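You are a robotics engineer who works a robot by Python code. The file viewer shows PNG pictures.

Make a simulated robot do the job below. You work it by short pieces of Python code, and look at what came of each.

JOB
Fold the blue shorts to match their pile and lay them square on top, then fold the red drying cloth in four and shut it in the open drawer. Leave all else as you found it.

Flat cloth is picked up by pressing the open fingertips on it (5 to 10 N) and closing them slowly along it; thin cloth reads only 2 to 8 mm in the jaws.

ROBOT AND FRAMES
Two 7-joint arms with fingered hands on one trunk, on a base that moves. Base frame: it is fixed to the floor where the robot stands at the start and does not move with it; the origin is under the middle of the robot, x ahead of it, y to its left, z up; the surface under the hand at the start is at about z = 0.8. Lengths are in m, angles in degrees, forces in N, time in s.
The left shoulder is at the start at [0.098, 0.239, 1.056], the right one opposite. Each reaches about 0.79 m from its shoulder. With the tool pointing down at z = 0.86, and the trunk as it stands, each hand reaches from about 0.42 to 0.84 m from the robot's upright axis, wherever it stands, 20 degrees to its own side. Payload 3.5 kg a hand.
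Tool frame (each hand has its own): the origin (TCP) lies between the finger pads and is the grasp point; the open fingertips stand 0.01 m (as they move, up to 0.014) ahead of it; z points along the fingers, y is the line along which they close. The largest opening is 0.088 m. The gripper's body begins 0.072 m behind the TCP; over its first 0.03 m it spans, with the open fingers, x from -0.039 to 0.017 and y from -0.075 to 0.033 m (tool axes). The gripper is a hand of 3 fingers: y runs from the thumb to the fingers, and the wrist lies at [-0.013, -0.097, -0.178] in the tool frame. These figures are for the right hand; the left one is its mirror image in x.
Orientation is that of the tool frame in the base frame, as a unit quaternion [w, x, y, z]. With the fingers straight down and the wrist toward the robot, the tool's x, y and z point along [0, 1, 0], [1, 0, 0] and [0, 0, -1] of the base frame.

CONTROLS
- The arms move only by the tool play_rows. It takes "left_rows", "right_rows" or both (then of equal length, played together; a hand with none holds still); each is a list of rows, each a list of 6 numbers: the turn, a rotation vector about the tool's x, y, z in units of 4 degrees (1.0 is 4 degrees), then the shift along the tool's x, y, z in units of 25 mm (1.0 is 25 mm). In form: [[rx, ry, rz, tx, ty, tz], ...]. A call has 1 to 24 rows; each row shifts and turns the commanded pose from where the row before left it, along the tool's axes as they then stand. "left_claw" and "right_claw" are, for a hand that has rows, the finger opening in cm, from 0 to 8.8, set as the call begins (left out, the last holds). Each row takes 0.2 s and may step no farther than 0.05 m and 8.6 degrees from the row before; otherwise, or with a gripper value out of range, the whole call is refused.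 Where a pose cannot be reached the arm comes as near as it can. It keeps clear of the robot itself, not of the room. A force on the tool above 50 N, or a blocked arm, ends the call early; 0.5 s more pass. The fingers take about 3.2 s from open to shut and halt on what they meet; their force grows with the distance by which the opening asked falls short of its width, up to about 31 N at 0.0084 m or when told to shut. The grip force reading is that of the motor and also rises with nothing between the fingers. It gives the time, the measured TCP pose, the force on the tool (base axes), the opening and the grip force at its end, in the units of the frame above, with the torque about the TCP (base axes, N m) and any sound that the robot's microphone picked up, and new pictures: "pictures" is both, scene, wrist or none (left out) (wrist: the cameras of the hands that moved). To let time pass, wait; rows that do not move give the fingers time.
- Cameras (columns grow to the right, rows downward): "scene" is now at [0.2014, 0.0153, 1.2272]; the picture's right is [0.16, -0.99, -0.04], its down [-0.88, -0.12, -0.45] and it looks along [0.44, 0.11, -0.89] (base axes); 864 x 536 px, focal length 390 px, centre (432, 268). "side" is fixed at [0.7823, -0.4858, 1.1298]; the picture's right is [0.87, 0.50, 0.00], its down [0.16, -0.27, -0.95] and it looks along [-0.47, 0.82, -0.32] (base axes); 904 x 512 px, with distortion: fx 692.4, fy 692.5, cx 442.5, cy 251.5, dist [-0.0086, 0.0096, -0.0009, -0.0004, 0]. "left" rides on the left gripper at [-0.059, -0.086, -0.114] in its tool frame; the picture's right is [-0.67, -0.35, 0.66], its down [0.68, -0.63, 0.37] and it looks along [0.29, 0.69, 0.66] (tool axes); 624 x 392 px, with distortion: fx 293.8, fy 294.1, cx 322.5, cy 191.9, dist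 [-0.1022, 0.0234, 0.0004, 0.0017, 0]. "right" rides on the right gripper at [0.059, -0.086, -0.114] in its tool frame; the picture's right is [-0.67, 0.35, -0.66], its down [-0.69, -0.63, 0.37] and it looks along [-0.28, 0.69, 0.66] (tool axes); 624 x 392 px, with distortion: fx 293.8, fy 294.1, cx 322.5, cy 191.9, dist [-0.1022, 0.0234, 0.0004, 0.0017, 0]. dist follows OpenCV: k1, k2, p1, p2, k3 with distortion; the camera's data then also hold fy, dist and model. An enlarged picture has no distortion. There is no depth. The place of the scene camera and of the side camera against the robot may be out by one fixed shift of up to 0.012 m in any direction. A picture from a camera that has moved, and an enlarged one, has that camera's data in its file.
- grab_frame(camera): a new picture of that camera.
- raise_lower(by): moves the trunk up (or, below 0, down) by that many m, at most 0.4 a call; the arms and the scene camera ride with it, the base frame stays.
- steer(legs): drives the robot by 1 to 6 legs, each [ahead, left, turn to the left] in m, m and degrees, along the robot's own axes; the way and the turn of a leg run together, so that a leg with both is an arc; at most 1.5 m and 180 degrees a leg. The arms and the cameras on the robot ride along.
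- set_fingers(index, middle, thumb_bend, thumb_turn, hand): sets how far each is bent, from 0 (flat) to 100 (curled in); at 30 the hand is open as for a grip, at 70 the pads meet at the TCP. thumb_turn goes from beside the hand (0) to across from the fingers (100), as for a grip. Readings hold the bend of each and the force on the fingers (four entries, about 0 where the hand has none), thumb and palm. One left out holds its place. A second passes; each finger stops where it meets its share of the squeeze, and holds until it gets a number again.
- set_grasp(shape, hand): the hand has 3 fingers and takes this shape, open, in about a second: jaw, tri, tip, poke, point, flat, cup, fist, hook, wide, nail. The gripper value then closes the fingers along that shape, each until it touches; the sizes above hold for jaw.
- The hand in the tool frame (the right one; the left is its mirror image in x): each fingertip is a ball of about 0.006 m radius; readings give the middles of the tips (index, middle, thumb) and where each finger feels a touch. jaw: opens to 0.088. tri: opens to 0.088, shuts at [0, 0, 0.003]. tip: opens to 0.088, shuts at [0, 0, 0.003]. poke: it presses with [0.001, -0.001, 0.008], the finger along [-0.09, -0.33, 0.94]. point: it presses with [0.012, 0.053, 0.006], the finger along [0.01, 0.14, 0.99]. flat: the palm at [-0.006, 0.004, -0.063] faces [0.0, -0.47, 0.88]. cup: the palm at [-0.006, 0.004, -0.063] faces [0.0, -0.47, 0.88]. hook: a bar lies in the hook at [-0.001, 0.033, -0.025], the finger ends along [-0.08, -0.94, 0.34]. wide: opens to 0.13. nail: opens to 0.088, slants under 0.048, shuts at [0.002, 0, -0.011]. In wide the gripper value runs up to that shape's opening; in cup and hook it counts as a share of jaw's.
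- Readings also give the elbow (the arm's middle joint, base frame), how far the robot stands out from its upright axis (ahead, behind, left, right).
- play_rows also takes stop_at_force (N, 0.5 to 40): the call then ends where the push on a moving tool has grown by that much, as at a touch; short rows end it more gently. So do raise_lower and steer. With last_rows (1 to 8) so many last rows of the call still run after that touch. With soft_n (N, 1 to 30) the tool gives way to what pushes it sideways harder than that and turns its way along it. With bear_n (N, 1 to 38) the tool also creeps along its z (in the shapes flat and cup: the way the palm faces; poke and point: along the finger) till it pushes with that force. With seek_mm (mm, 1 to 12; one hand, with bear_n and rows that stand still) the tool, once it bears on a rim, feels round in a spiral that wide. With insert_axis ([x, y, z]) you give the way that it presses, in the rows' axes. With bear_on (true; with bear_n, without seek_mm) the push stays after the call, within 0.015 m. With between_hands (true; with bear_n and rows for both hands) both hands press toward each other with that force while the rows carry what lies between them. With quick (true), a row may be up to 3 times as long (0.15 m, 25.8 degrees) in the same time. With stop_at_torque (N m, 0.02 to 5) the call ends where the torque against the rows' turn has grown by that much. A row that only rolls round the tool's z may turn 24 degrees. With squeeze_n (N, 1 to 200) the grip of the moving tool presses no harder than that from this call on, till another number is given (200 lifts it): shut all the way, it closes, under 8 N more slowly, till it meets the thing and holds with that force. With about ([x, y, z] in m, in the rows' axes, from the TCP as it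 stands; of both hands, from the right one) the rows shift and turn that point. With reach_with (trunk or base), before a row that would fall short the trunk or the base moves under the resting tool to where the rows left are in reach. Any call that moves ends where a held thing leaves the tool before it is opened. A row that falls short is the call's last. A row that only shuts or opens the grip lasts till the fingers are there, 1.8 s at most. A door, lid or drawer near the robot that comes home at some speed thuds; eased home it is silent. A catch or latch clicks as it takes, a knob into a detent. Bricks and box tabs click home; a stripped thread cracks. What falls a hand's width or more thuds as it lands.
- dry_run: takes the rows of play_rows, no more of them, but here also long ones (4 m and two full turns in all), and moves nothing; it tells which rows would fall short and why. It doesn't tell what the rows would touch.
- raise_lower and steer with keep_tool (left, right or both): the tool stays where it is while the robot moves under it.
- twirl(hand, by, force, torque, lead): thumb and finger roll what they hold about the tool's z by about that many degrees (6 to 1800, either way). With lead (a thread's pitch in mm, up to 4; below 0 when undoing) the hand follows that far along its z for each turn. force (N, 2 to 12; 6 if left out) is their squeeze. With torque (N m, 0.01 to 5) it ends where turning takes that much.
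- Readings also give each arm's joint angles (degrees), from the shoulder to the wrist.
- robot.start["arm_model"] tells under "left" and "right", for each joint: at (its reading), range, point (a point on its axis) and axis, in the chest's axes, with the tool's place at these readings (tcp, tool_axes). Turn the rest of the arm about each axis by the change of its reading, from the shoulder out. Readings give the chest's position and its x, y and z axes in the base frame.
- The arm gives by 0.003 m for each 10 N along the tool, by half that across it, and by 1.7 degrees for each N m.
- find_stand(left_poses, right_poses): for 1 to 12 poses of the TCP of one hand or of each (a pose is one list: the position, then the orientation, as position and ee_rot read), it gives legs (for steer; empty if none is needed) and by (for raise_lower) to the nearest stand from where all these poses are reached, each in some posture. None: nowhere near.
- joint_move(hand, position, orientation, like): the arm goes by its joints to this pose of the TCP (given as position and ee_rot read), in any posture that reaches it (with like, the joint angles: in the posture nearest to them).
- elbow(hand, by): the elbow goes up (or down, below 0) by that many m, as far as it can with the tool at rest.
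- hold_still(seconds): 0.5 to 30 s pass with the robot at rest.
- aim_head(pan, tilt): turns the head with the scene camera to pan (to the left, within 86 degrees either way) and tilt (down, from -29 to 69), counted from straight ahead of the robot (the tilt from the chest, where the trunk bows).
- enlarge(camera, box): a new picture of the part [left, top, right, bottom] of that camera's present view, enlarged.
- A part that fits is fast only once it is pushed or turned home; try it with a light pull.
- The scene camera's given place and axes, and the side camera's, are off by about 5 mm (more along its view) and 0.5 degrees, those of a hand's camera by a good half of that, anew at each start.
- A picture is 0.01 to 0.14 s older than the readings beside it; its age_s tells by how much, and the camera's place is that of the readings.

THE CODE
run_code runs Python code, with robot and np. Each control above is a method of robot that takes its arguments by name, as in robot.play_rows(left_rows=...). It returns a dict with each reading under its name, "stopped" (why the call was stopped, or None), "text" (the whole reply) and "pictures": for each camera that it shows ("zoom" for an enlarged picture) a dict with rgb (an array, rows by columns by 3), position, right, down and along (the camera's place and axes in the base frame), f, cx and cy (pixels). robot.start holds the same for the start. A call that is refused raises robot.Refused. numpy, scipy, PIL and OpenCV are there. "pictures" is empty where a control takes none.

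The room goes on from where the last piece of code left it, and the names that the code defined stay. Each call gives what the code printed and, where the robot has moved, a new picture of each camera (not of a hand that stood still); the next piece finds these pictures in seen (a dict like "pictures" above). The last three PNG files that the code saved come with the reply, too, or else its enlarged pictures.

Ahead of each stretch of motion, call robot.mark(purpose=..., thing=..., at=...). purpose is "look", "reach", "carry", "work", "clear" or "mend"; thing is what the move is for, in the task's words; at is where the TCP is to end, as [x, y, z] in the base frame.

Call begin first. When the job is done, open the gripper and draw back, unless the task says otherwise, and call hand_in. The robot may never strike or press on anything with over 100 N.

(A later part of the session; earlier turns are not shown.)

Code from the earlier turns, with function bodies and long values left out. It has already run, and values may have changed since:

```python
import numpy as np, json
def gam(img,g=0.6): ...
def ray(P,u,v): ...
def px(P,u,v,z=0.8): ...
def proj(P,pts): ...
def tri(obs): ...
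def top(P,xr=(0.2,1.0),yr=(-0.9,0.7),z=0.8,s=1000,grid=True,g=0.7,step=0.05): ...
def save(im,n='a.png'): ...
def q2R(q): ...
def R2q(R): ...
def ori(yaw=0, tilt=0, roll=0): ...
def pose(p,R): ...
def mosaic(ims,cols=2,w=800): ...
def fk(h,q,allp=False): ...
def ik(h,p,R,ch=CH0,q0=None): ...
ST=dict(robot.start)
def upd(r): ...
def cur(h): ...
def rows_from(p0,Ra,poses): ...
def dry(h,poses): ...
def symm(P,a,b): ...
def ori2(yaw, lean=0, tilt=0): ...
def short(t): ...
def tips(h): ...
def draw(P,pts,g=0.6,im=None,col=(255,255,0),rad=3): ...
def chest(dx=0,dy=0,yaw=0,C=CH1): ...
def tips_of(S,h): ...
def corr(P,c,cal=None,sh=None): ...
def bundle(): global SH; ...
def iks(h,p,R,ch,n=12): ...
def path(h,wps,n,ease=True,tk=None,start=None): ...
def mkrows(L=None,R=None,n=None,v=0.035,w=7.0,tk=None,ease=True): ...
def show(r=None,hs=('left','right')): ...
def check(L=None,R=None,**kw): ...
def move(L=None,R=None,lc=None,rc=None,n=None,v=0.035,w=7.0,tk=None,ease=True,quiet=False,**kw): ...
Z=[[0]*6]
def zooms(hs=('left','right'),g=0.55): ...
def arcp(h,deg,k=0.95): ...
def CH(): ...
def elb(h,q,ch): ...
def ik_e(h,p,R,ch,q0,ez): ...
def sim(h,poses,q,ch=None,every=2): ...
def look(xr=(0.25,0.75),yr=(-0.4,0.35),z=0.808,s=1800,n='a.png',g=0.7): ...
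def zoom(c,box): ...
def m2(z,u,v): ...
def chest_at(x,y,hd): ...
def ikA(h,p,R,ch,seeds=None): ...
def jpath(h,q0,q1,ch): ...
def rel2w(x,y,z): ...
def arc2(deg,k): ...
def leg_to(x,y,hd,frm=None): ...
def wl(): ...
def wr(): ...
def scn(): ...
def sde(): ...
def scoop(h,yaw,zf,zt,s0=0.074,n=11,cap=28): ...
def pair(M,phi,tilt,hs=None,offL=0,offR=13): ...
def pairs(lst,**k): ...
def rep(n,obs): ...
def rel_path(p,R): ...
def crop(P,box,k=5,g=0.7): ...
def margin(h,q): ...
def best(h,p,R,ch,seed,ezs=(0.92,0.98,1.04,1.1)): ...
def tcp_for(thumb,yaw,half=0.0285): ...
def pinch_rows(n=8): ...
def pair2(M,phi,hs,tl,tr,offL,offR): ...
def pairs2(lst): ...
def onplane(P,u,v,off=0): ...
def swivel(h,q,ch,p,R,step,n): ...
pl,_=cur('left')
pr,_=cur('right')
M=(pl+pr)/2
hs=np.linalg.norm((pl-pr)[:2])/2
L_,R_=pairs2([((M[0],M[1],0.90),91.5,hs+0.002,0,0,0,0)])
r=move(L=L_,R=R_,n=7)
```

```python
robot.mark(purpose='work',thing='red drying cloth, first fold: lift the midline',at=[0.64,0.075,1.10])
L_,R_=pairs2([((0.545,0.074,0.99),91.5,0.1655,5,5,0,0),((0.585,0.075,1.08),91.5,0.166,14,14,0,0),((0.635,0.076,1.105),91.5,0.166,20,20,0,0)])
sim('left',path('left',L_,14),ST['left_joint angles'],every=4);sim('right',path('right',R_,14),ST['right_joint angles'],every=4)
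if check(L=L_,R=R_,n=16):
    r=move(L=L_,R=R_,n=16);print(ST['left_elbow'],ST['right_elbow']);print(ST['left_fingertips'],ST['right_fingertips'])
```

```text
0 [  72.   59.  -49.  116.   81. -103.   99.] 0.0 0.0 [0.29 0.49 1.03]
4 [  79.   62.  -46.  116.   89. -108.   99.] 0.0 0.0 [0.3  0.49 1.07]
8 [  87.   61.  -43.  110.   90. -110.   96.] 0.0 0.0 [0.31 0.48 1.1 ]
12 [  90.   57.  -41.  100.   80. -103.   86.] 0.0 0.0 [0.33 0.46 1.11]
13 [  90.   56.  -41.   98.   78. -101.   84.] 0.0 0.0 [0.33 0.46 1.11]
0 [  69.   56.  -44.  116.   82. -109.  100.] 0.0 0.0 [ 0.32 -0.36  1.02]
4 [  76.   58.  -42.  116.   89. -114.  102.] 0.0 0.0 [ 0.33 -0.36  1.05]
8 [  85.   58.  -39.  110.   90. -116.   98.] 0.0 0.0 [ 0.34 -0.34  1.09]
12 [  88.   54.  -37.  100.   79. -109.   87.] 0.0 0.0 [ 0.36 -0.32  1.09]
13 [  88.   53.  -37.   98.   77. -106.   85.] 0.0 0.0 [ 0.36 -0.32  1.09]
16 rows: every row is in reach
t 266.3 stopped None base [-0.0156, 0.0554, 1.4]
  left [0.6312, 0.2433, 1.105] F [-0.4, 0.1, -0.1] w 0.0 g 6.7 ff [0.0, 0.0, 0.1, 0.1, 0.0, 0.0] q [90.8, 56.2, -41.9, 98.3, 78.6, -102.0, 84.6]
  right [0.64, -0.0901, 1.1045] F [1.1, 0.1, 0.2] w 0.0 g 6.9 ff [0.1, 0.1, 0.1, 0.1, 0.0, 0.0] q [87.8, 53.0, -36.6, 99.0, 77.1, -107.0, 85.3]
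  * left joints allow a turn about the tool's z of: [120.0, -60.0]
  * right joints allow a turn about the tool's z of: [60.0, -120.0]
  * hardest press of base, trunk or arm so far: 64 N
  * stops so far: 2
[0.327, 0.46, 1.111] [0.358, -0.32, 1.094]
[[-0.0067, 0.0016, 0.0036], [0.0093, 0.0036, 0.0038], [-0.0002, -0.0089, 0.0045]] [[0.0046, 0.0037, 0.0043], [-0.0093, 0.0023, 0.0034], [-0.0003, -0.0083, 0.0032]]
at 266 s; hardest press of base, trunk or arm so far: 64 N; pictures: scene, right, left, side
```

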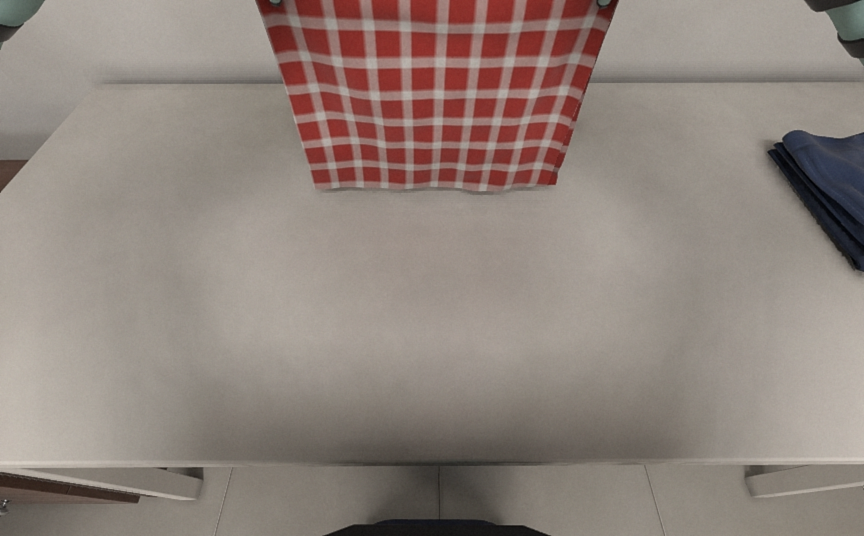

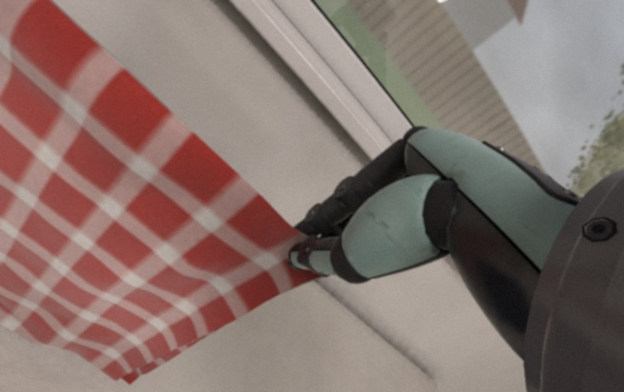

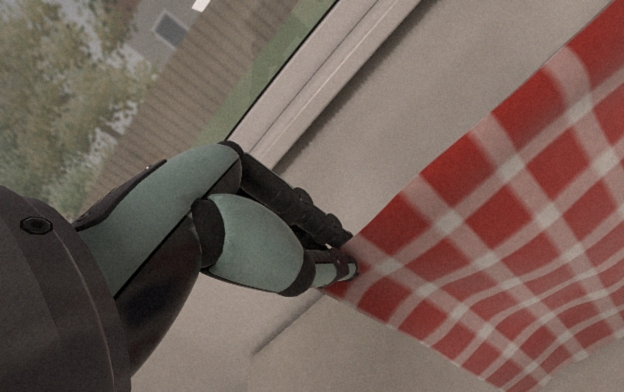

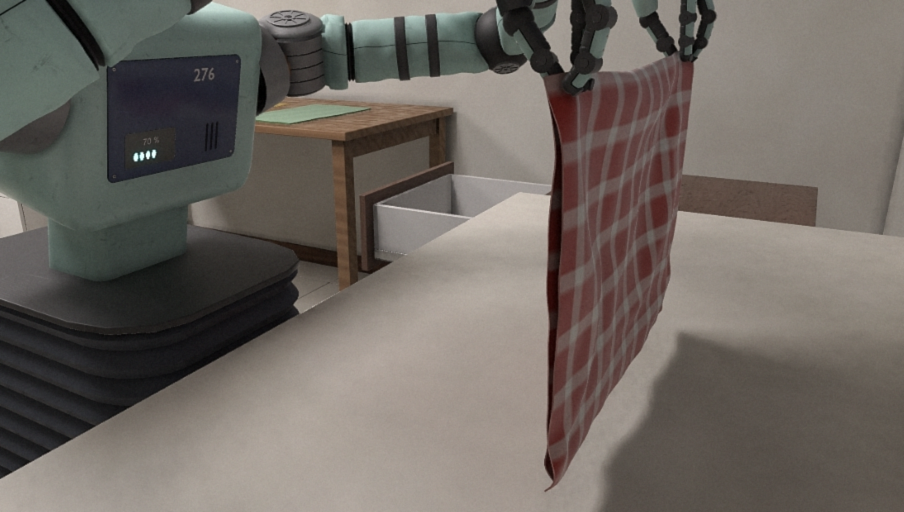

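```python
Ps=zoom('side',[480,400,640,512]);save(Ps['rgb'],'a.png')
Pc=zoom('scene',[290,130,590,220]);save(Pc['rgb'],'b.png')
print(Ps['rgb'].shape,Pc['rgb'].shape)
```

```text
(513, 904, 3) (536, 864, 3)
at 269 s; hardest press of base, trunk or arm so far: 64 N; pictures: a.png, b.png
```

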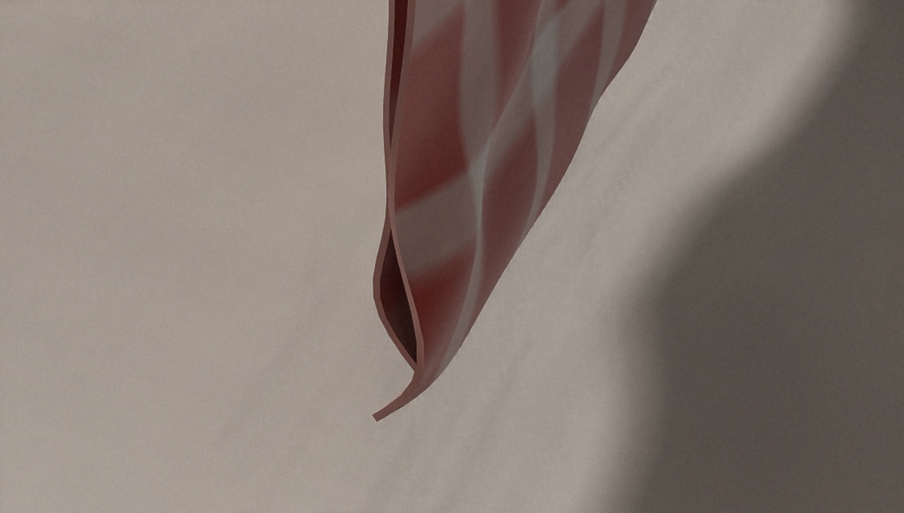

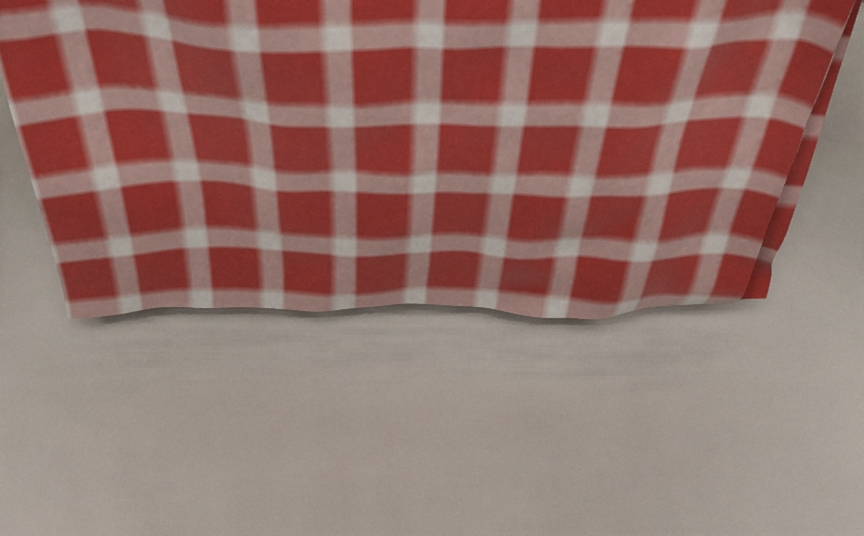

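```python
print(tri([(Ps,378,417),(Pc,767,297)]))
print(px(Pc,70,318,0.83),px(Pc,556,318,0.83),px(Pc,70,318,0.82))
robot.mark(purpose='work',thing='red drying cloth, first fold: room to lay it down',at=[0.635,0.076,1.105])
r=upd(robot.steer(legs=[[-0.145,0,0]],keep_tool='both'));show(r,['left','right']);print(ST['left_elbow'],ST['right_elbow'],ST['chest position'])
```

```text
(array([ 0.6435862 , -0.11322949,  0.83714817]), [np.float64(0.00018982915579518245), np.float64(0.00018982915579522018)])
[0.62123262 0.26897113 0.83      ] [0.63079384 0.00210989 0.83      ] [0.63136713 0.27359781 0.82      ]
t 272.3 stopped None base [-0.1533, 0.0499, 1.9]
  left [0.6383, 0.2437, 1.1043] F [-1.0, 0.2, 0.5] w 0.0 g 7.1 ff [0.1, 0.1, 0.0, 0.0, 0.1, 0.0] q [102.6, 35.6, -43.5, 45.2, 65.4, -74.6, 49.4]
  right [0.6467, -0.0894, 1.1041] F [2.0, -0.7, 0.8] w 0.0 g 6.9 ff [0.0, 0.0, 0.0, 0.1, 0.1, 0.0] q [100.8, 34.8, -39.3, 47.3, 62.0, -77.1, 51.0]
  * hardest press of base, trunk or arm so far: 64 N
  * stops so far: 2
[0.231, 0.344, 1.134] [0.25, -0.218, 1.126] [-0.1126, 0.0511, 1.0842]
at 272 s; hardest press of base, trunk or arm so far: 64 N; pictures: scene, right, left, side
```

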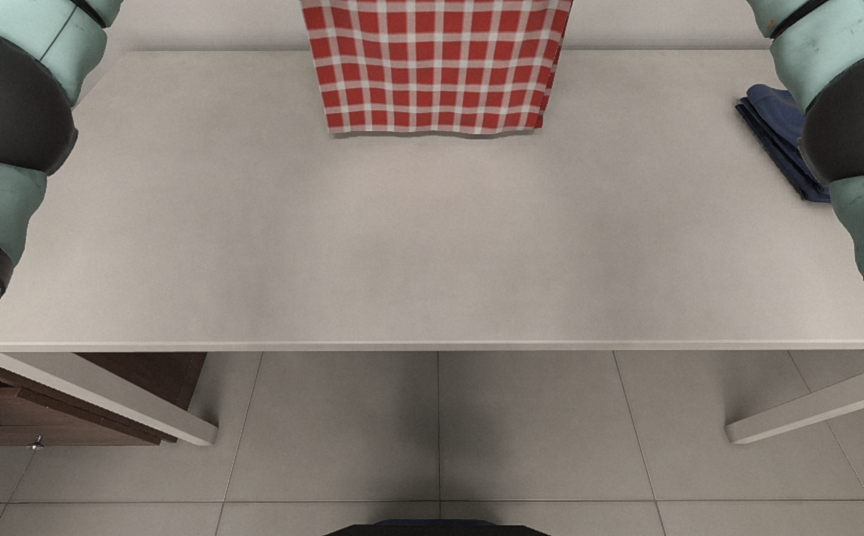

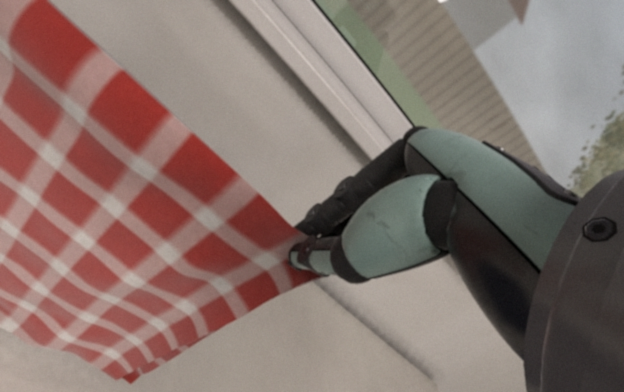

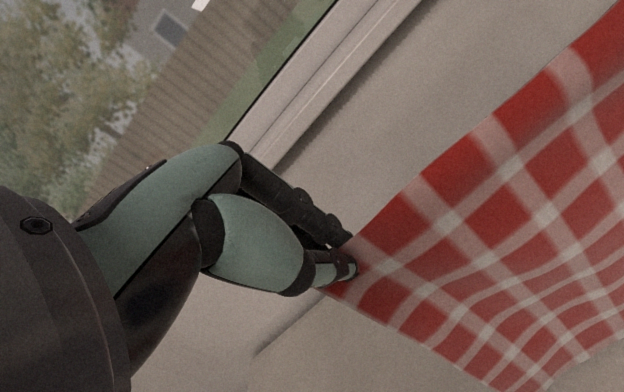

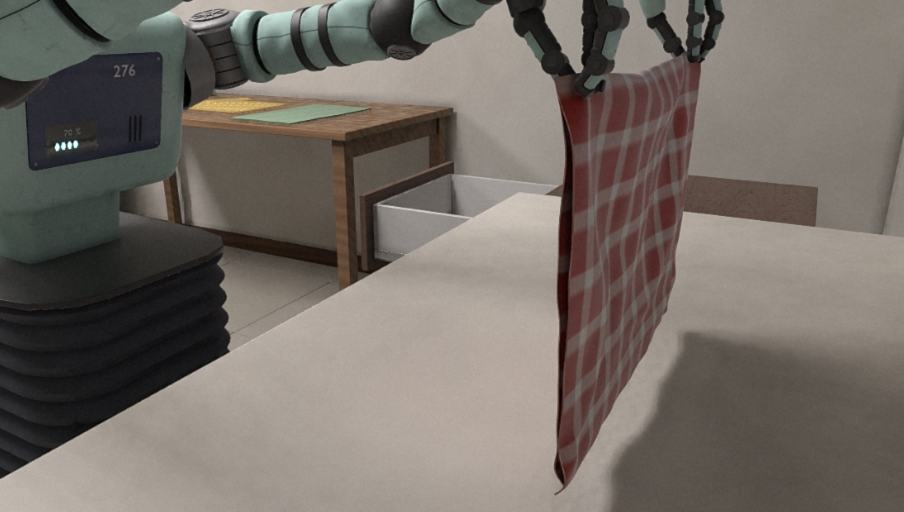

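```python
yc=0.074
L_,R_=pairs2([((0.632,yc+0.002,1.078),91.5,0.166,20,20,0,0),((0.585,yc+0.001,1.048),91.5,0.166,20,20,0,0),((0.47,yc-0.001,0.94),91.5,0.166,25,25,0,0),((0.375,yc-0.003,0.852),91.5,0.166,30,30,0,0),((0.348,yc-0.004,0.823),91.5,0.166,30,30,0,0)])
sim('left',path('left',L_,22),ST['left_joint angles'],every=3);sim('right',path('right',R_,22),ST['right_joint angles'],every=3)
check(L=L_,R=R_,n=22)
```

```text
0 [101.  36. -44.  47.  65. -74.  50.] 0.0 0.0 [0.23 0.35 1.12]
3 [ 93.  42. -44.  64.  64. -78.  61.] 0.0 0.0 [0.22 0.39 1.09]
6 [ 84.  48. -44.  85.  62. -85.  73.] 0.0 0.0 [0.2  0.43 1.06]
9 [ 74.  53. -44. 102.  55. -87.  84.] 0.0 0.0 [0.18 0.46 1.03]
12 [ 64.  56. -45. 115.  46. -89.  93.] 0.0 0.0 [0.15 0.49 1.  ]
15 [ 54.  57. -47. 125.  35. -92. 101.] 0.0 0.0 [0.12 0.5  0.97]
18 [ 46.  57. -51. 131.  24. -93. 106.] 0.0 0.0 [0.09 0.51 0.94]
21 [ 41.  56. -54. 133.  17. -93. 108.] 0.0 0.0 [0.07 0.51 0.93]
0 [ 99.  35. -40.  49.  61. -76.  52.] 0.0 0.0 [ 0.25 -0.22  1.12]
3 [ 91.  40. -40.  65.  61. -82.  61.] 0.0 0.0 [ 0.25 -0.26  1.08]
6 [ 82.  46. -39.  86.  60. -89.  73.] 0.0 0.0 [ 0.23 -0.3   1.05]
9 [ 72.  50. -40. 102.  54. -92.  84.] 0.0 0.0 [ 0.21 -0.33  1.01]
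12 [ 62.  52. -41. 115.  46. -94.  92.] 0.0 0.0 [ 0.18 -0.36  0.98]
15 [ 52.  53. -44. 125.  35. -96.  99.] 0.0 0.0 [ 0.14 -0.37  0.94]
18 [ 44.  53. -48. 131.  23. -96. 103.] 0.0 0.0 [ 0.11 -0.38  0.92]
21 [ 39.  52. -51. 133.  16. -96. 106.] 0.0 0.0 [ 0.09 -0.39  0.91]
22 rows: every row is in reach
at 273 s; hardest press of base, trunk or arm so far: 64 N; pictures: scene, side
```

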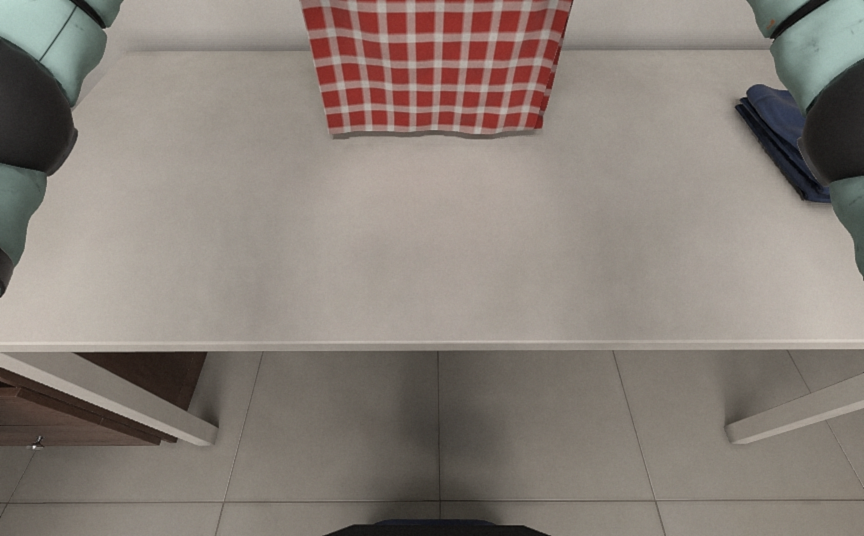

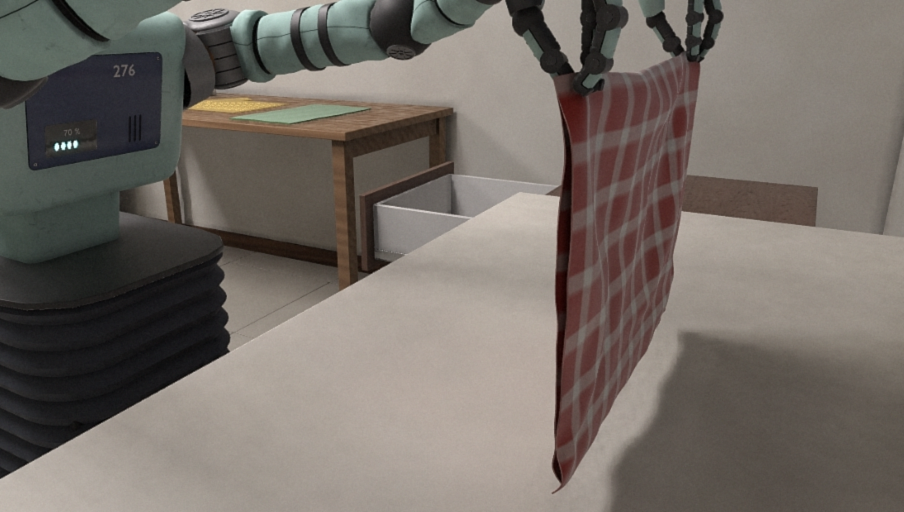

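```python
robot.mark(purpose='work',thing='red drying cloth, first fold: lay it down doubled',at=[0.348,0.07,0.823])
r=move(L=L_[:3],R=R_[:3],n=16);print(ST['left_elbow'],ST['right_elbow'])
P=look(xr=(0.3,0.75),yr=(-0.2,0.35),z=0.803,s=1500)
```

```text
t 276.8 stopped None base [-0.1532, 0.0498, 1.9]
  left [0.4634, 0.2392, 0.9405] F [0.4, -0.8, 0.8] w 0.0 g 7.0 ff [0.0, 0.0, 0.0, 0.0, 0.0, 0.0] q [65.6, 55.8, -44.5, 114.5, 48.5, -90.1, 92.8]
  right [0.472, -0.0932, 0.94] F [1.3, 1.3, 0.4] w 0.0 g 6.7 ff [0.0, 0.1, 0.1, 0.1, 0.0, 0.0] q [62.8, 51.8, -40.1, 114.6, 48.1, -94.7, 91.6]
  * left joints allow a turn about the tool's z of: [290.0, -110.0]
  * right joints allow a turn about the tool's z of: [110.0, -290.0]
  * hardest press of base, trunk or arm so far: 64 N
  * stops so far: 2
[0.148, 0.486, 1.004] [0.177, -0.354, 0.983]
at 277 s; hardest press of base, trunk or arm so far: 64 N; pictures: scene, right, left, side, a.png
```

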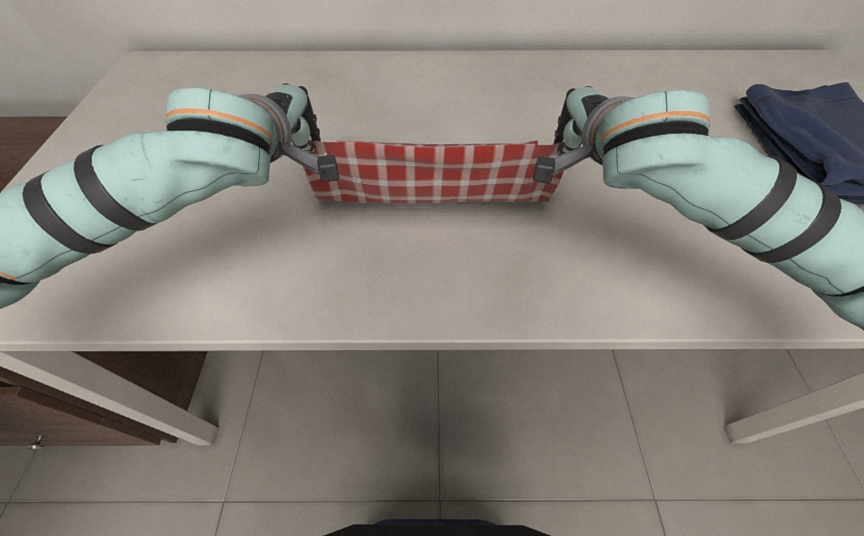

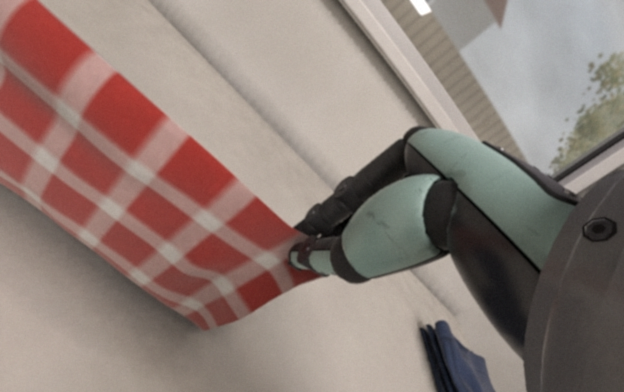

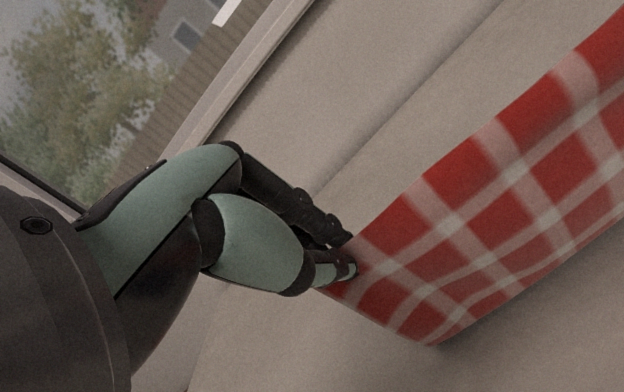

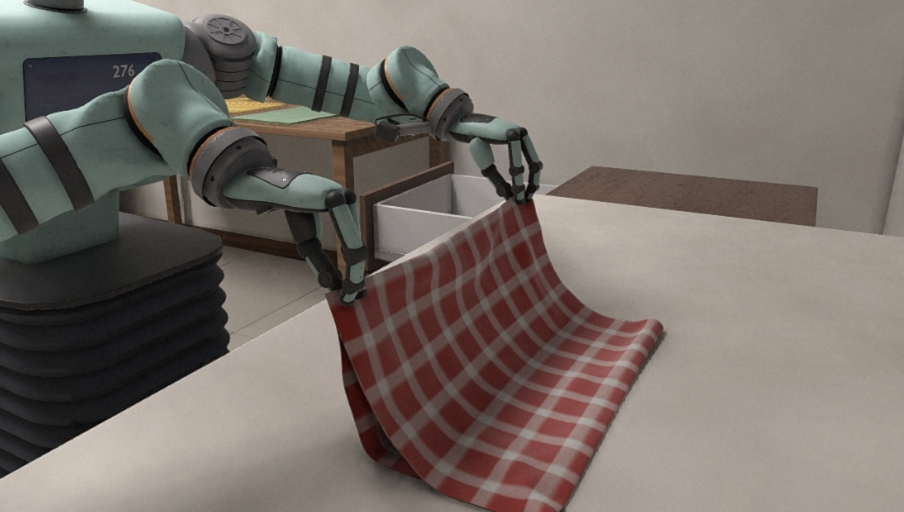

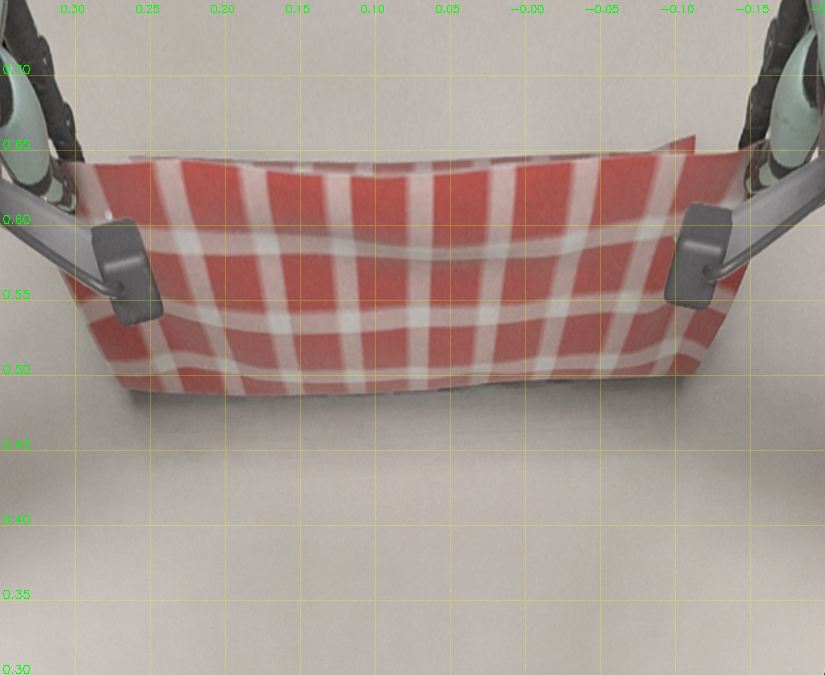

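```python
Ps=zoom('side',[420,380,660,512]);save(gam(Ps['rgb'],0.7),'a.png')
Ps2=zoom('side',[580,290,700,370]);save(gam(Ps2['rgb'],0.7),'b.png')
```

```text
at 277 s; hardest press of base, trunk or arm so far: 64 N; pictures: a.png, b.png
```

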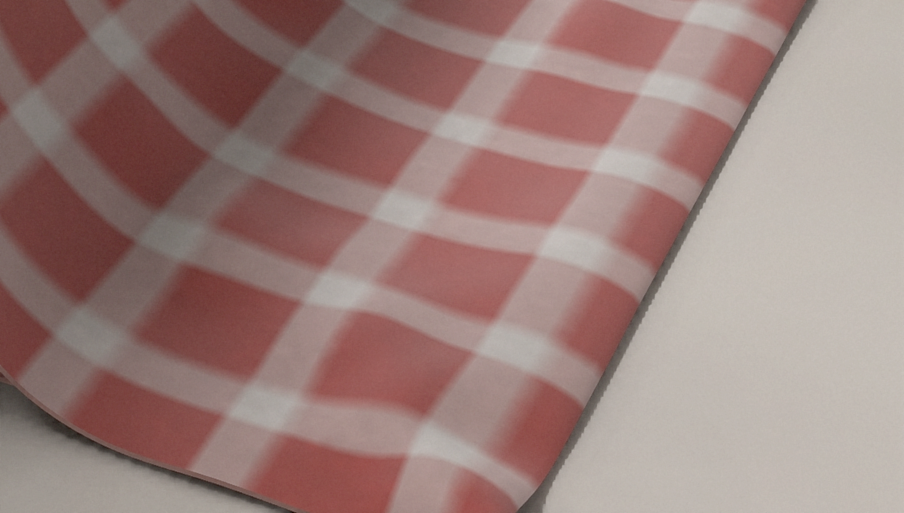

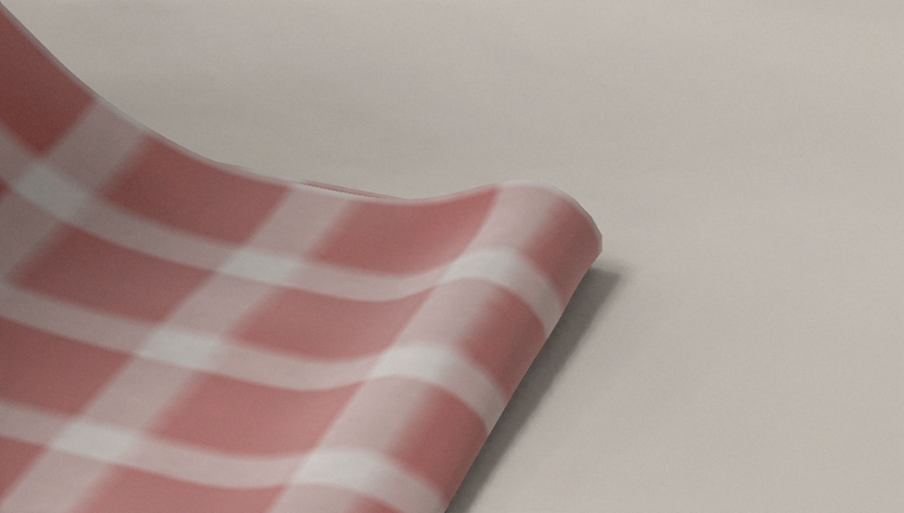

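```python
L2,R2=pairs2([((0.395,yc-0.003,0.875),91.5,0.166,28,28,0,0),((0.36,yc-0.004,0.84),91.5,0.166,30,30,0,0),((0.342,yc-0.004,0.823),91.5,0.166,30,30,0,0)])
if check(L=L2,R=R2,n=11):
    r=move(L=L2,R=R2,n=11);print(ST['left_elbow'],ST['right_elbow'])
P=look(xr=(0.28,0.72),yr=(-0.2,0.35),z=0.803,s=1500)
Ps2=zoom('side',[480,280,720,512]);save(gam(Ps2['rgb'],0.7),'b.png')
```

```text
11 rows: every row is in reach
t 279.9 stopped None base [-0.1532, 0.0498, 1.9]
  left [0.3369, 0.2355, 0.8227] F [2.1, -0.3, 1.7] w 0.0 g 6.8 ff [0.1, 0.0, 0.0, 0.0, 0.0, 0.0] q [41.0, 56.9, -54.2, 134.2, 17.0, -94.4, 109.3]
  right [0.3473, -0.0972, 0.8233] F [1.8, -0.3, 0.5] w 0.0 g 7.1 ff [0.0, 0.0, 0.0, 0.1, 0.0, 0.1] q [38.1, 52.5, -50.6, 133.9, 16.5, -96.8, 105.3]
  * left joints allow a turn about the tool's z of: [110.0, -90.0]
  * right joints allow a turn about the tool's z of: [80.0, -110.0]
  * hardest press of base, trunk or arm so far: 64 N
  * stops so far: 2
[0.064, 0.514, 0.928] [0.088, -0.387, 0.906]
at 280 s; hardest press of base, trunk or arm so far: 64 N; pictures: scene, right, left, side, a.png, b.png
```

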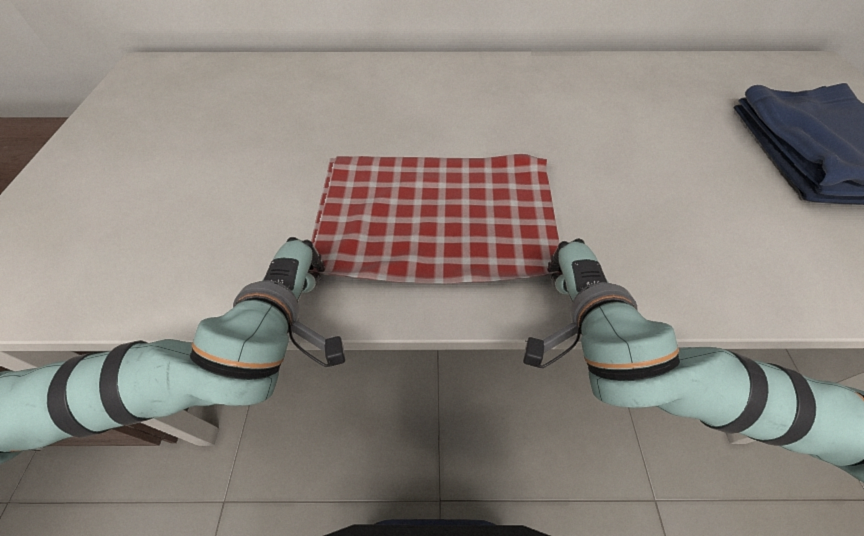

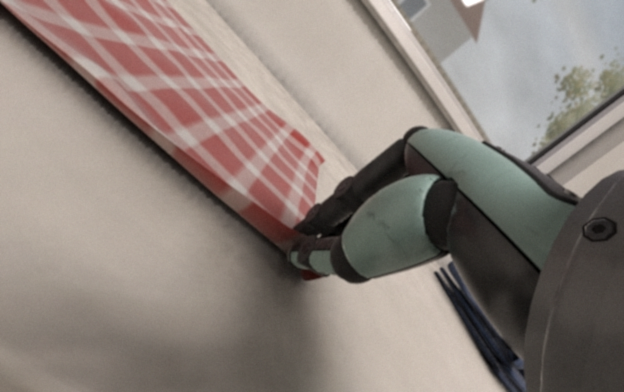

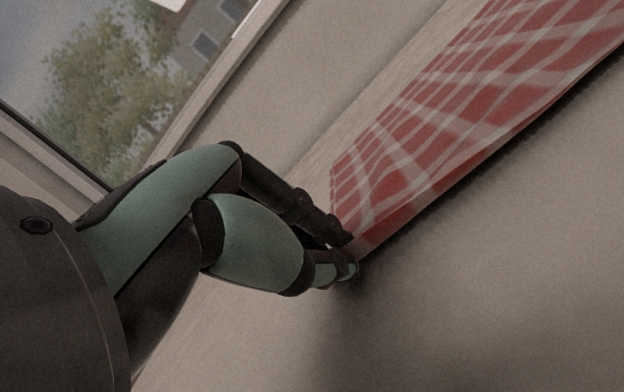

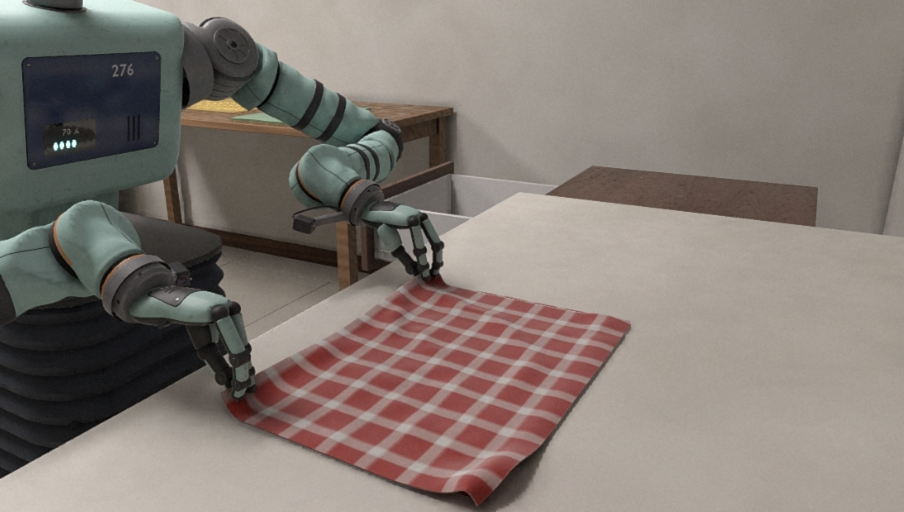

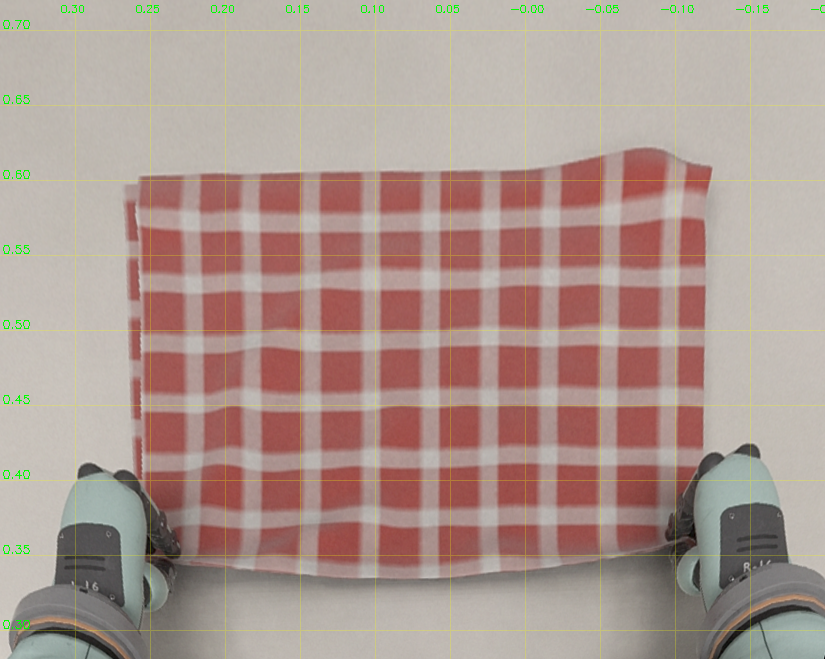

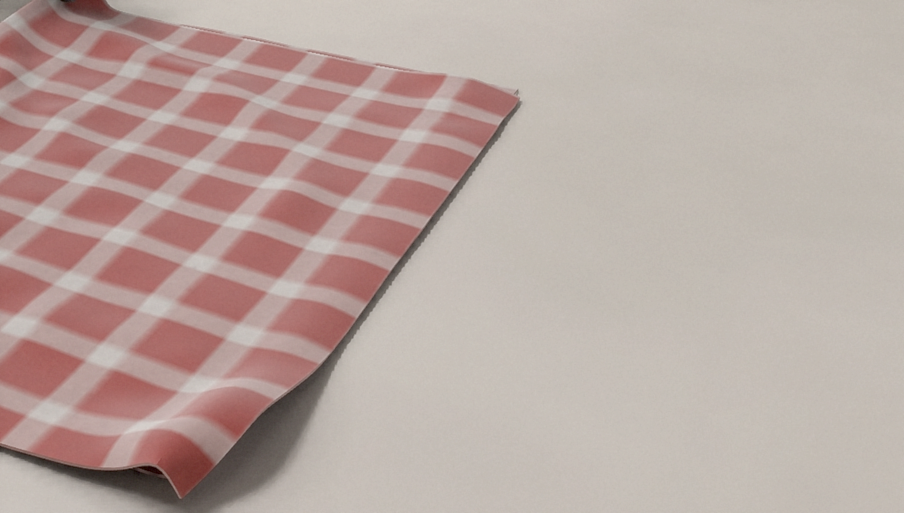

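```python
S=sde();save(gam(S['rgb'],0.6),'a.png')
yc=0.073
PL=np.array([0.362,yc,0.813]);PR=np.array([0.579,yc+0.002,0.813])
ql0=np.array([62,55,-53,113,66,-95,96.]);
for hd in (35,45,55):
  for bx in (-0.05,-0.08):
    for dy in (0.30,0.35,0.40):
        ch=chest_at(bx,yc-dy,hd)
        ml,ql=best('left',PL,ori2(91),ch,ql0,ezs=(0.95,1.0,1.05));mr,qr=best('right',PR,ori2(91),ch,ql0,ezs=(0.95,1.0,1.05))
        print(hd,bx,dy,round(ml),ql.round(0),elb('left',ql,ch).round(2),round(mr),qr.round(0),elb('right',qr,ch).round(2))
```

```text
35 -0.05 0.3 2 [  50.  -21.  -17.   84.   23. -160.  142.] [ 0.09 -0.01  0.86] 47 [ 78.  32. -48.  49. 104. -69. -16.] [ 0.43 -0.26  1.  ]
35 -0.05 0.35 2 [  52.  -12.  -17.   85.   35. -162.  144.] [ 0.09 -0.01  0.86] 9 [ 90.   9.  18.  11.  49. -74. -37.] [ 0.38 -0.21  1.04]
35 -0.05 0.4 2 [  55.   -1.  -19.   84.   48. -162.  147.] [ 0.09 -0.01  0.87] -1 [0. 0. 0. 0. 0. 0. 0.] [ 0.12 -0.5   0.78]
35 -0.08 0.3 2 [  58.  -16.  -19.   74.   37. -162.  152.] [0.09 0.01 0.88] 28 [ 80.  21. -19.  30.  86. -80. -28.] [ 0.38 -0.22  1.  ]
35 -0.08 0.35 2 [  60.   -7.  -22.   75.   48. -162.  154.] [0.09 0.01 0.89] -1 [0. 0. 0. 0. 0. 0. 0.] [ 0.09 -0.45  0.78]
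35 -0.08 0.4 4 [  93.   27.  -82.   76.   99. -124.  168.] [0.1  0.1  1.05] -1 [0. 0. 0. 0. 0. 0. 0.] [ 0.09 -0.5   0.78]
45 -0.05 0.3 2 [  61.  -19.  -30.   71.   46. -162.  157.] [0.08 0.03 0.9 ] 64 [ 60.  41. -24.  67.  92. -81.  -5.] [ 0.45 -0.27  0.95]
45 -0.05 0.35 2 [  71.   -1.  -45.   71.   76. -161.  170.] [0.08 0.06 0.93] 51 [ 74.  42. -47.  53. 103. -67. -11.] [ 0.46 -0.27  1.  ]
45 -0.05 0.4 13 [  75.    7.  -49.   70.   74. -147.  159.] [0.08 0.05 0.95] 26 [ 80.  14.  17.  28.  51. -83. -26.] [ 0.39 -0.22  0.99]
45 -0.08 0.3 6 [  77.  -11.  -45.   59.   69. -152.  166.] [0.08 0.07 0.95] 55 [ 70.  48. -45.  57. 107. -68. -15.] [ 0.44 -0.26  1.  ]
45 -0.08 0.35 16 [  76.   -6.  -43.   59.   63. -145.  156.] [0.08 0.05 0.95] 37 [ 76.  35. -36.  39. 100. -73. -21.] [ 0.41 -0.24  1.  ]
45 -0.08 0.4 20 [  76.   -3.  -38.   57.   53. -137.  144.] [0.07 0.01 0.95] -1 [0. 0. 0. 0. 0. 0. 0.] [ 0.12 -0.47  0.78]
55 -0.05 0.3 8 [ 103.   -9.  -84.   56.   99. -122.  164.] [0.09 0.09 1.05] 64 [ 46.  55. -17.  80.  96. -79.  -1.] [ 0.47 -0.28  0.95]
55 -0.05 0.35 16 [  89.   -7.  -65.   55.   79. -131.  156.] [0.08 0.06 1.  ] 67 [ 54.  48. -19.  69.  92. -80.  -2.] [ 0.46 -0.27  0.95]
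55 -0.05 0.4 22 [ 100.   -1.  -84.   52.   91. -111.  148.] [0.08 0.03 1.05] 54 [ 69.  50. -43.  56. 102. -66.  -8.] [ 0.47 -0.28  1.  ]
55 -0.08 0.3 5 [ 105.  -18.  -85.   37.   96. -113.  151.] [0.08 0.04 1.05] 67 [ 49.  53. -14.  71.  97. -82.  -7.] [ 0.44 -0.26  0.95]
55 -0.08 0.35 9 [ 104.  -14.  -85.   35.   93. -108.  144.] [0.07 0.02 1.05] 58 [ 64.  56. -40.  60. 106. -67. -12.] [ 0.45 -0.27  1.  ]
55 -0.08 0.4 11 [ 104.  -12.  -87.   29.   92. -101.  135.] [ 0.07 -0.02  1.05] 41 [ 71.  45. -36.  43. 101. -70. -17.] [ 0.43 -0.26  1.  ]
at 280 s; hardest press of base, trunk or arm so far: 64 N; pictures: a.png
```

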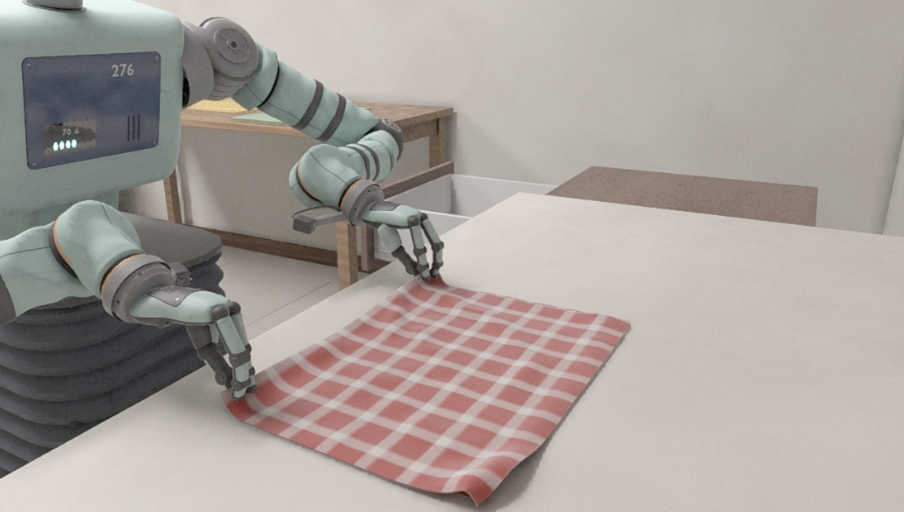

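```python
for z in (0.80,0.83,0.86,0.88,0.9):
    print(z,[px(S,u,v,z)[:2].round(3) for u,v in [(190,315),(290,268)]],[px(S,u,v,z)[:2].round(3) for u,v in [(100,300),(219,253)]])
Pz=zoom('scene',[280,440,600,536]);save(gam(Pz['rgb'],0.5),'a.png')
for hd in (55,60,65,70):
  for bx in (-0.04,-0.07):
    for dy in (0.42,0.46,0.50):
        ch=chest_at(bx,yc-dy,hd)
        ml,ql=best('left',PL,ori2(91),ch,ql0,ezs=(0.95,1.0,1.05));mr,qr=best('right',PR,ori2(91),ch,ql0,ezs=(0.95,1.0,1.05))
        print(hd,bx,dy,round(ml),ql.round(0),elb('left',ql,ch).round(2),round(mr),qr.round(0),elb('right',qr,ch).round(2))
```

```text
0.8 [array([0.134, 0.024]), array([0.126, 0.21 ])] [array([-0.002, -0.001]), array([-0.013,  0.206])]
0.83 [array([ 0.192, -0.021]), array([0.184, 0.148])] [array([ 0.068, -0.044]), array([0.057, 0.145])]
0.86 [array([ 0.249, -0.066]), array([0.242, 0.087])] [array([ 0.137, -0.086]), array([0.128, 0.084])]
0.88 [array([ 0.287, -0.096]), array([0.281, 0.046])] [array([ 0.183, -0.115]), array([0.175, 0.043])]
0.9 [array([ 0.325, -0.126]), array([0.319, 0.005])] [array([ 0.23 , -0.144]), array([0.222, 0.002])]
55 -0.04 0.42 25 [  99.    3.  -84.   55.   90. -111.  147.] [0.08 0.03 1.05] 50 [ 71.  46. -44.  52. 100. -66.  -8.] [ 0.47 -0.28  1.  ]
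55 -0.04 0.46 28 [  99.    5.  -84.   50.   87. -105.  139.] [ 0.07 -0.    1.05] 30 [ 76.  32. -24.  32.  85. -72. -17.] [ 0.43 -0.26  1.  ]
55 -0.04 0.5 28 [ 99.   5. -84.  42.  85. -99. 130.] [ 0.07 -0.04  1.05] -1 [0. 0. 0. 0. 0. 0. 0.] [ 0.18 -0.54  0.78]
55 -0.07 0.42 16 [ 102.   -7.  -86.   36.   89. -103.  136.] [ 0.07 -0.02  1.05] 37 [ 73.  41. -33.  39.  97. -71. -17.] [ 0.43 -0.26  1.  ]
55 -0.07 0.46 15 [103.  -8. -90.  26.  91. -95. 126.] [ 0.07 -0.06  1.05] -1 [0. 0. 0. 0. 0. 0. 0.] [ 0.15 -0.5   0.78]
55 -0.07 0.5 -1 [0. 0. 0. 0. 0. 0. 0.] [-0.25 -0.26  0.78] -1 [0. 0. 0. 0. 0. 0. 0.] [ 0.15 -0.54  0.78]
60 -0.04 0.42 17 [ 102.   -6.  -85.   43.   88. -105.  139.] [ 0.07 -0.01  1.05] 59 [ 65.  55. -42.  61. 101. -64.  -4.] [ 0.49 -0.29  1.  ]
60 -0.04 0.46 16 [102.  -7. -86.  35.  87. -98. 129.] [ 0.07 -0.05  1.05] 45 [ 71.  46. -39.  47.  98. -67.  -9.] [ 0.46 -0.28  1.  ]
60 -0.04 0.5 7 [ 107.  -16. -128.   11.  128.  -81.  110.] [ 0.09 -0.12  1.04] 9 [ 84.  26.  24.  11.  44. -70. -31.] [ 0.41 -0.24  1.04]
60 -0.07 0.42 -1 [0. 0. 0. 0. 0. 0. 0.] [-0.26 -0.2   0.78] 48 [ 67.  52. -38.  50. 103. -68. -12.] [ 0.45 -0.27  1.  ]
60 -0.07 0.46 -1 [0. 0. 0. 0. 0. 0. 0.] [-0.26 -0.24  0.78] 27 [ 74.  27.  24.  29.  51. -84. -26.] [ 0.39 -0.22  0.99]
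60 -0.07 0.5 -1 [0. 0. 0. 0. 0. 0. 0.] [-0.26 -0.28  0.78] -1 [0. 0. 0. 0. 0. 0. 0.] [ 0.16 -0.52  0.78]
65 -0.04 0.42 3 [107. -20. -91.  23.  93. -94. 126.] [ 0.07 -0.06  1.05] 65 [ 50.  51. -13.  67.  89. -79.  -0.] [ 0.47 -0.28  0.95]
65 -0.04 0.46 -1 [0. 0. 0. 0. 0. 0. 0.] [-0.24 -0.25  0.78] 54 [ 64.  56. -39.  56. 100. -65.  -5.] [ 0.48 -0.29  1.  ]
65 -0.04 0.5 -1 [0. 0. 0. 0. 0. 0. 0.] [-0.24 -0.29  0.78] 36 [ 71.  44. -30.  38.  94. -69. -13.] [ 0.45 -0.27  1.  ]
65 -0.07 0.42 -1 [0. 0. 0. 0. 0. 0. 0.] [-0.27 -0.21  0.78] 56 [ 59.  60. -35.  58. 104. -66. -10.] [ 0.46 -0.28  1.  ]
65 -0.07 0.46 -1 [0. 0. 0. 0. 0. 0. 0.] [-0.27 -0.25  0.78] 42 [ 66.  51. -32.  44. 100. -69. -14.] [ 0.44 -0.26  1.  ]
65 -0.07 0.5 -1 [0. 0. 0. 0. 0. 0. 0.] [-0.27 -0.29  0.78] 9 [ 82.  33.  32.  11.  40. -72. -35.] [ 0.39 -0.23  1.04]
70 -0.04 0.42 -1 [0. 0. 0. 0. 0. 0. 0.] [-0.25 -0.23  0.78] 71 [ 41.  57.  -8.  73.  91. -79.   1.] [ 0.48 -0.28  0.95]
70 -0.04 0.46 -1 [0. 0. 0. 0. 0. 0. 0.] [-0.25 -0.27  0.78] 61 [ 55.  63. -34.  63. 101. -64.  -3.] [ 0.49 -0.29  1.  ]
70 -0.04 0.5 -1 [0. 0. 0. 0. 0. 0. 0.] [-0.25 -0.31  0.78] 47 [ 64.  55. -34.  49.  99. -66.  -8.] [ 0.47 -0.28  1.  ]
70 -0.07 0.42 -1 [0. 0. 0. 0. 0. 0. 0.] [-0.28 -0.23  0.78] 62 [ 45.  55.  -3.  64.  91. -82.  -6.] [ 0.45 -0.27  0.95]
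70 -0.07 0.46 -1 [0. 0. 0. 0. 0. 0. 0.] [-0.28 -0.27  0.78] 50 [ 58.  61. -31.  52. 103. -67. -11.] [ 0.46 -0.27  1.  ]
70 -0.07 0.5 -1 [0. 0. 0. 0. 0. 0. 0.] [-0.28 -0.31  0.78] 32 [ 68.  34.  30.  34.  52. -87. -24.] [ 0.39 -0.22  0.98]
at 280 s; hardest press of base, trunk or arm so far: 64 N; pictures: a.png
```

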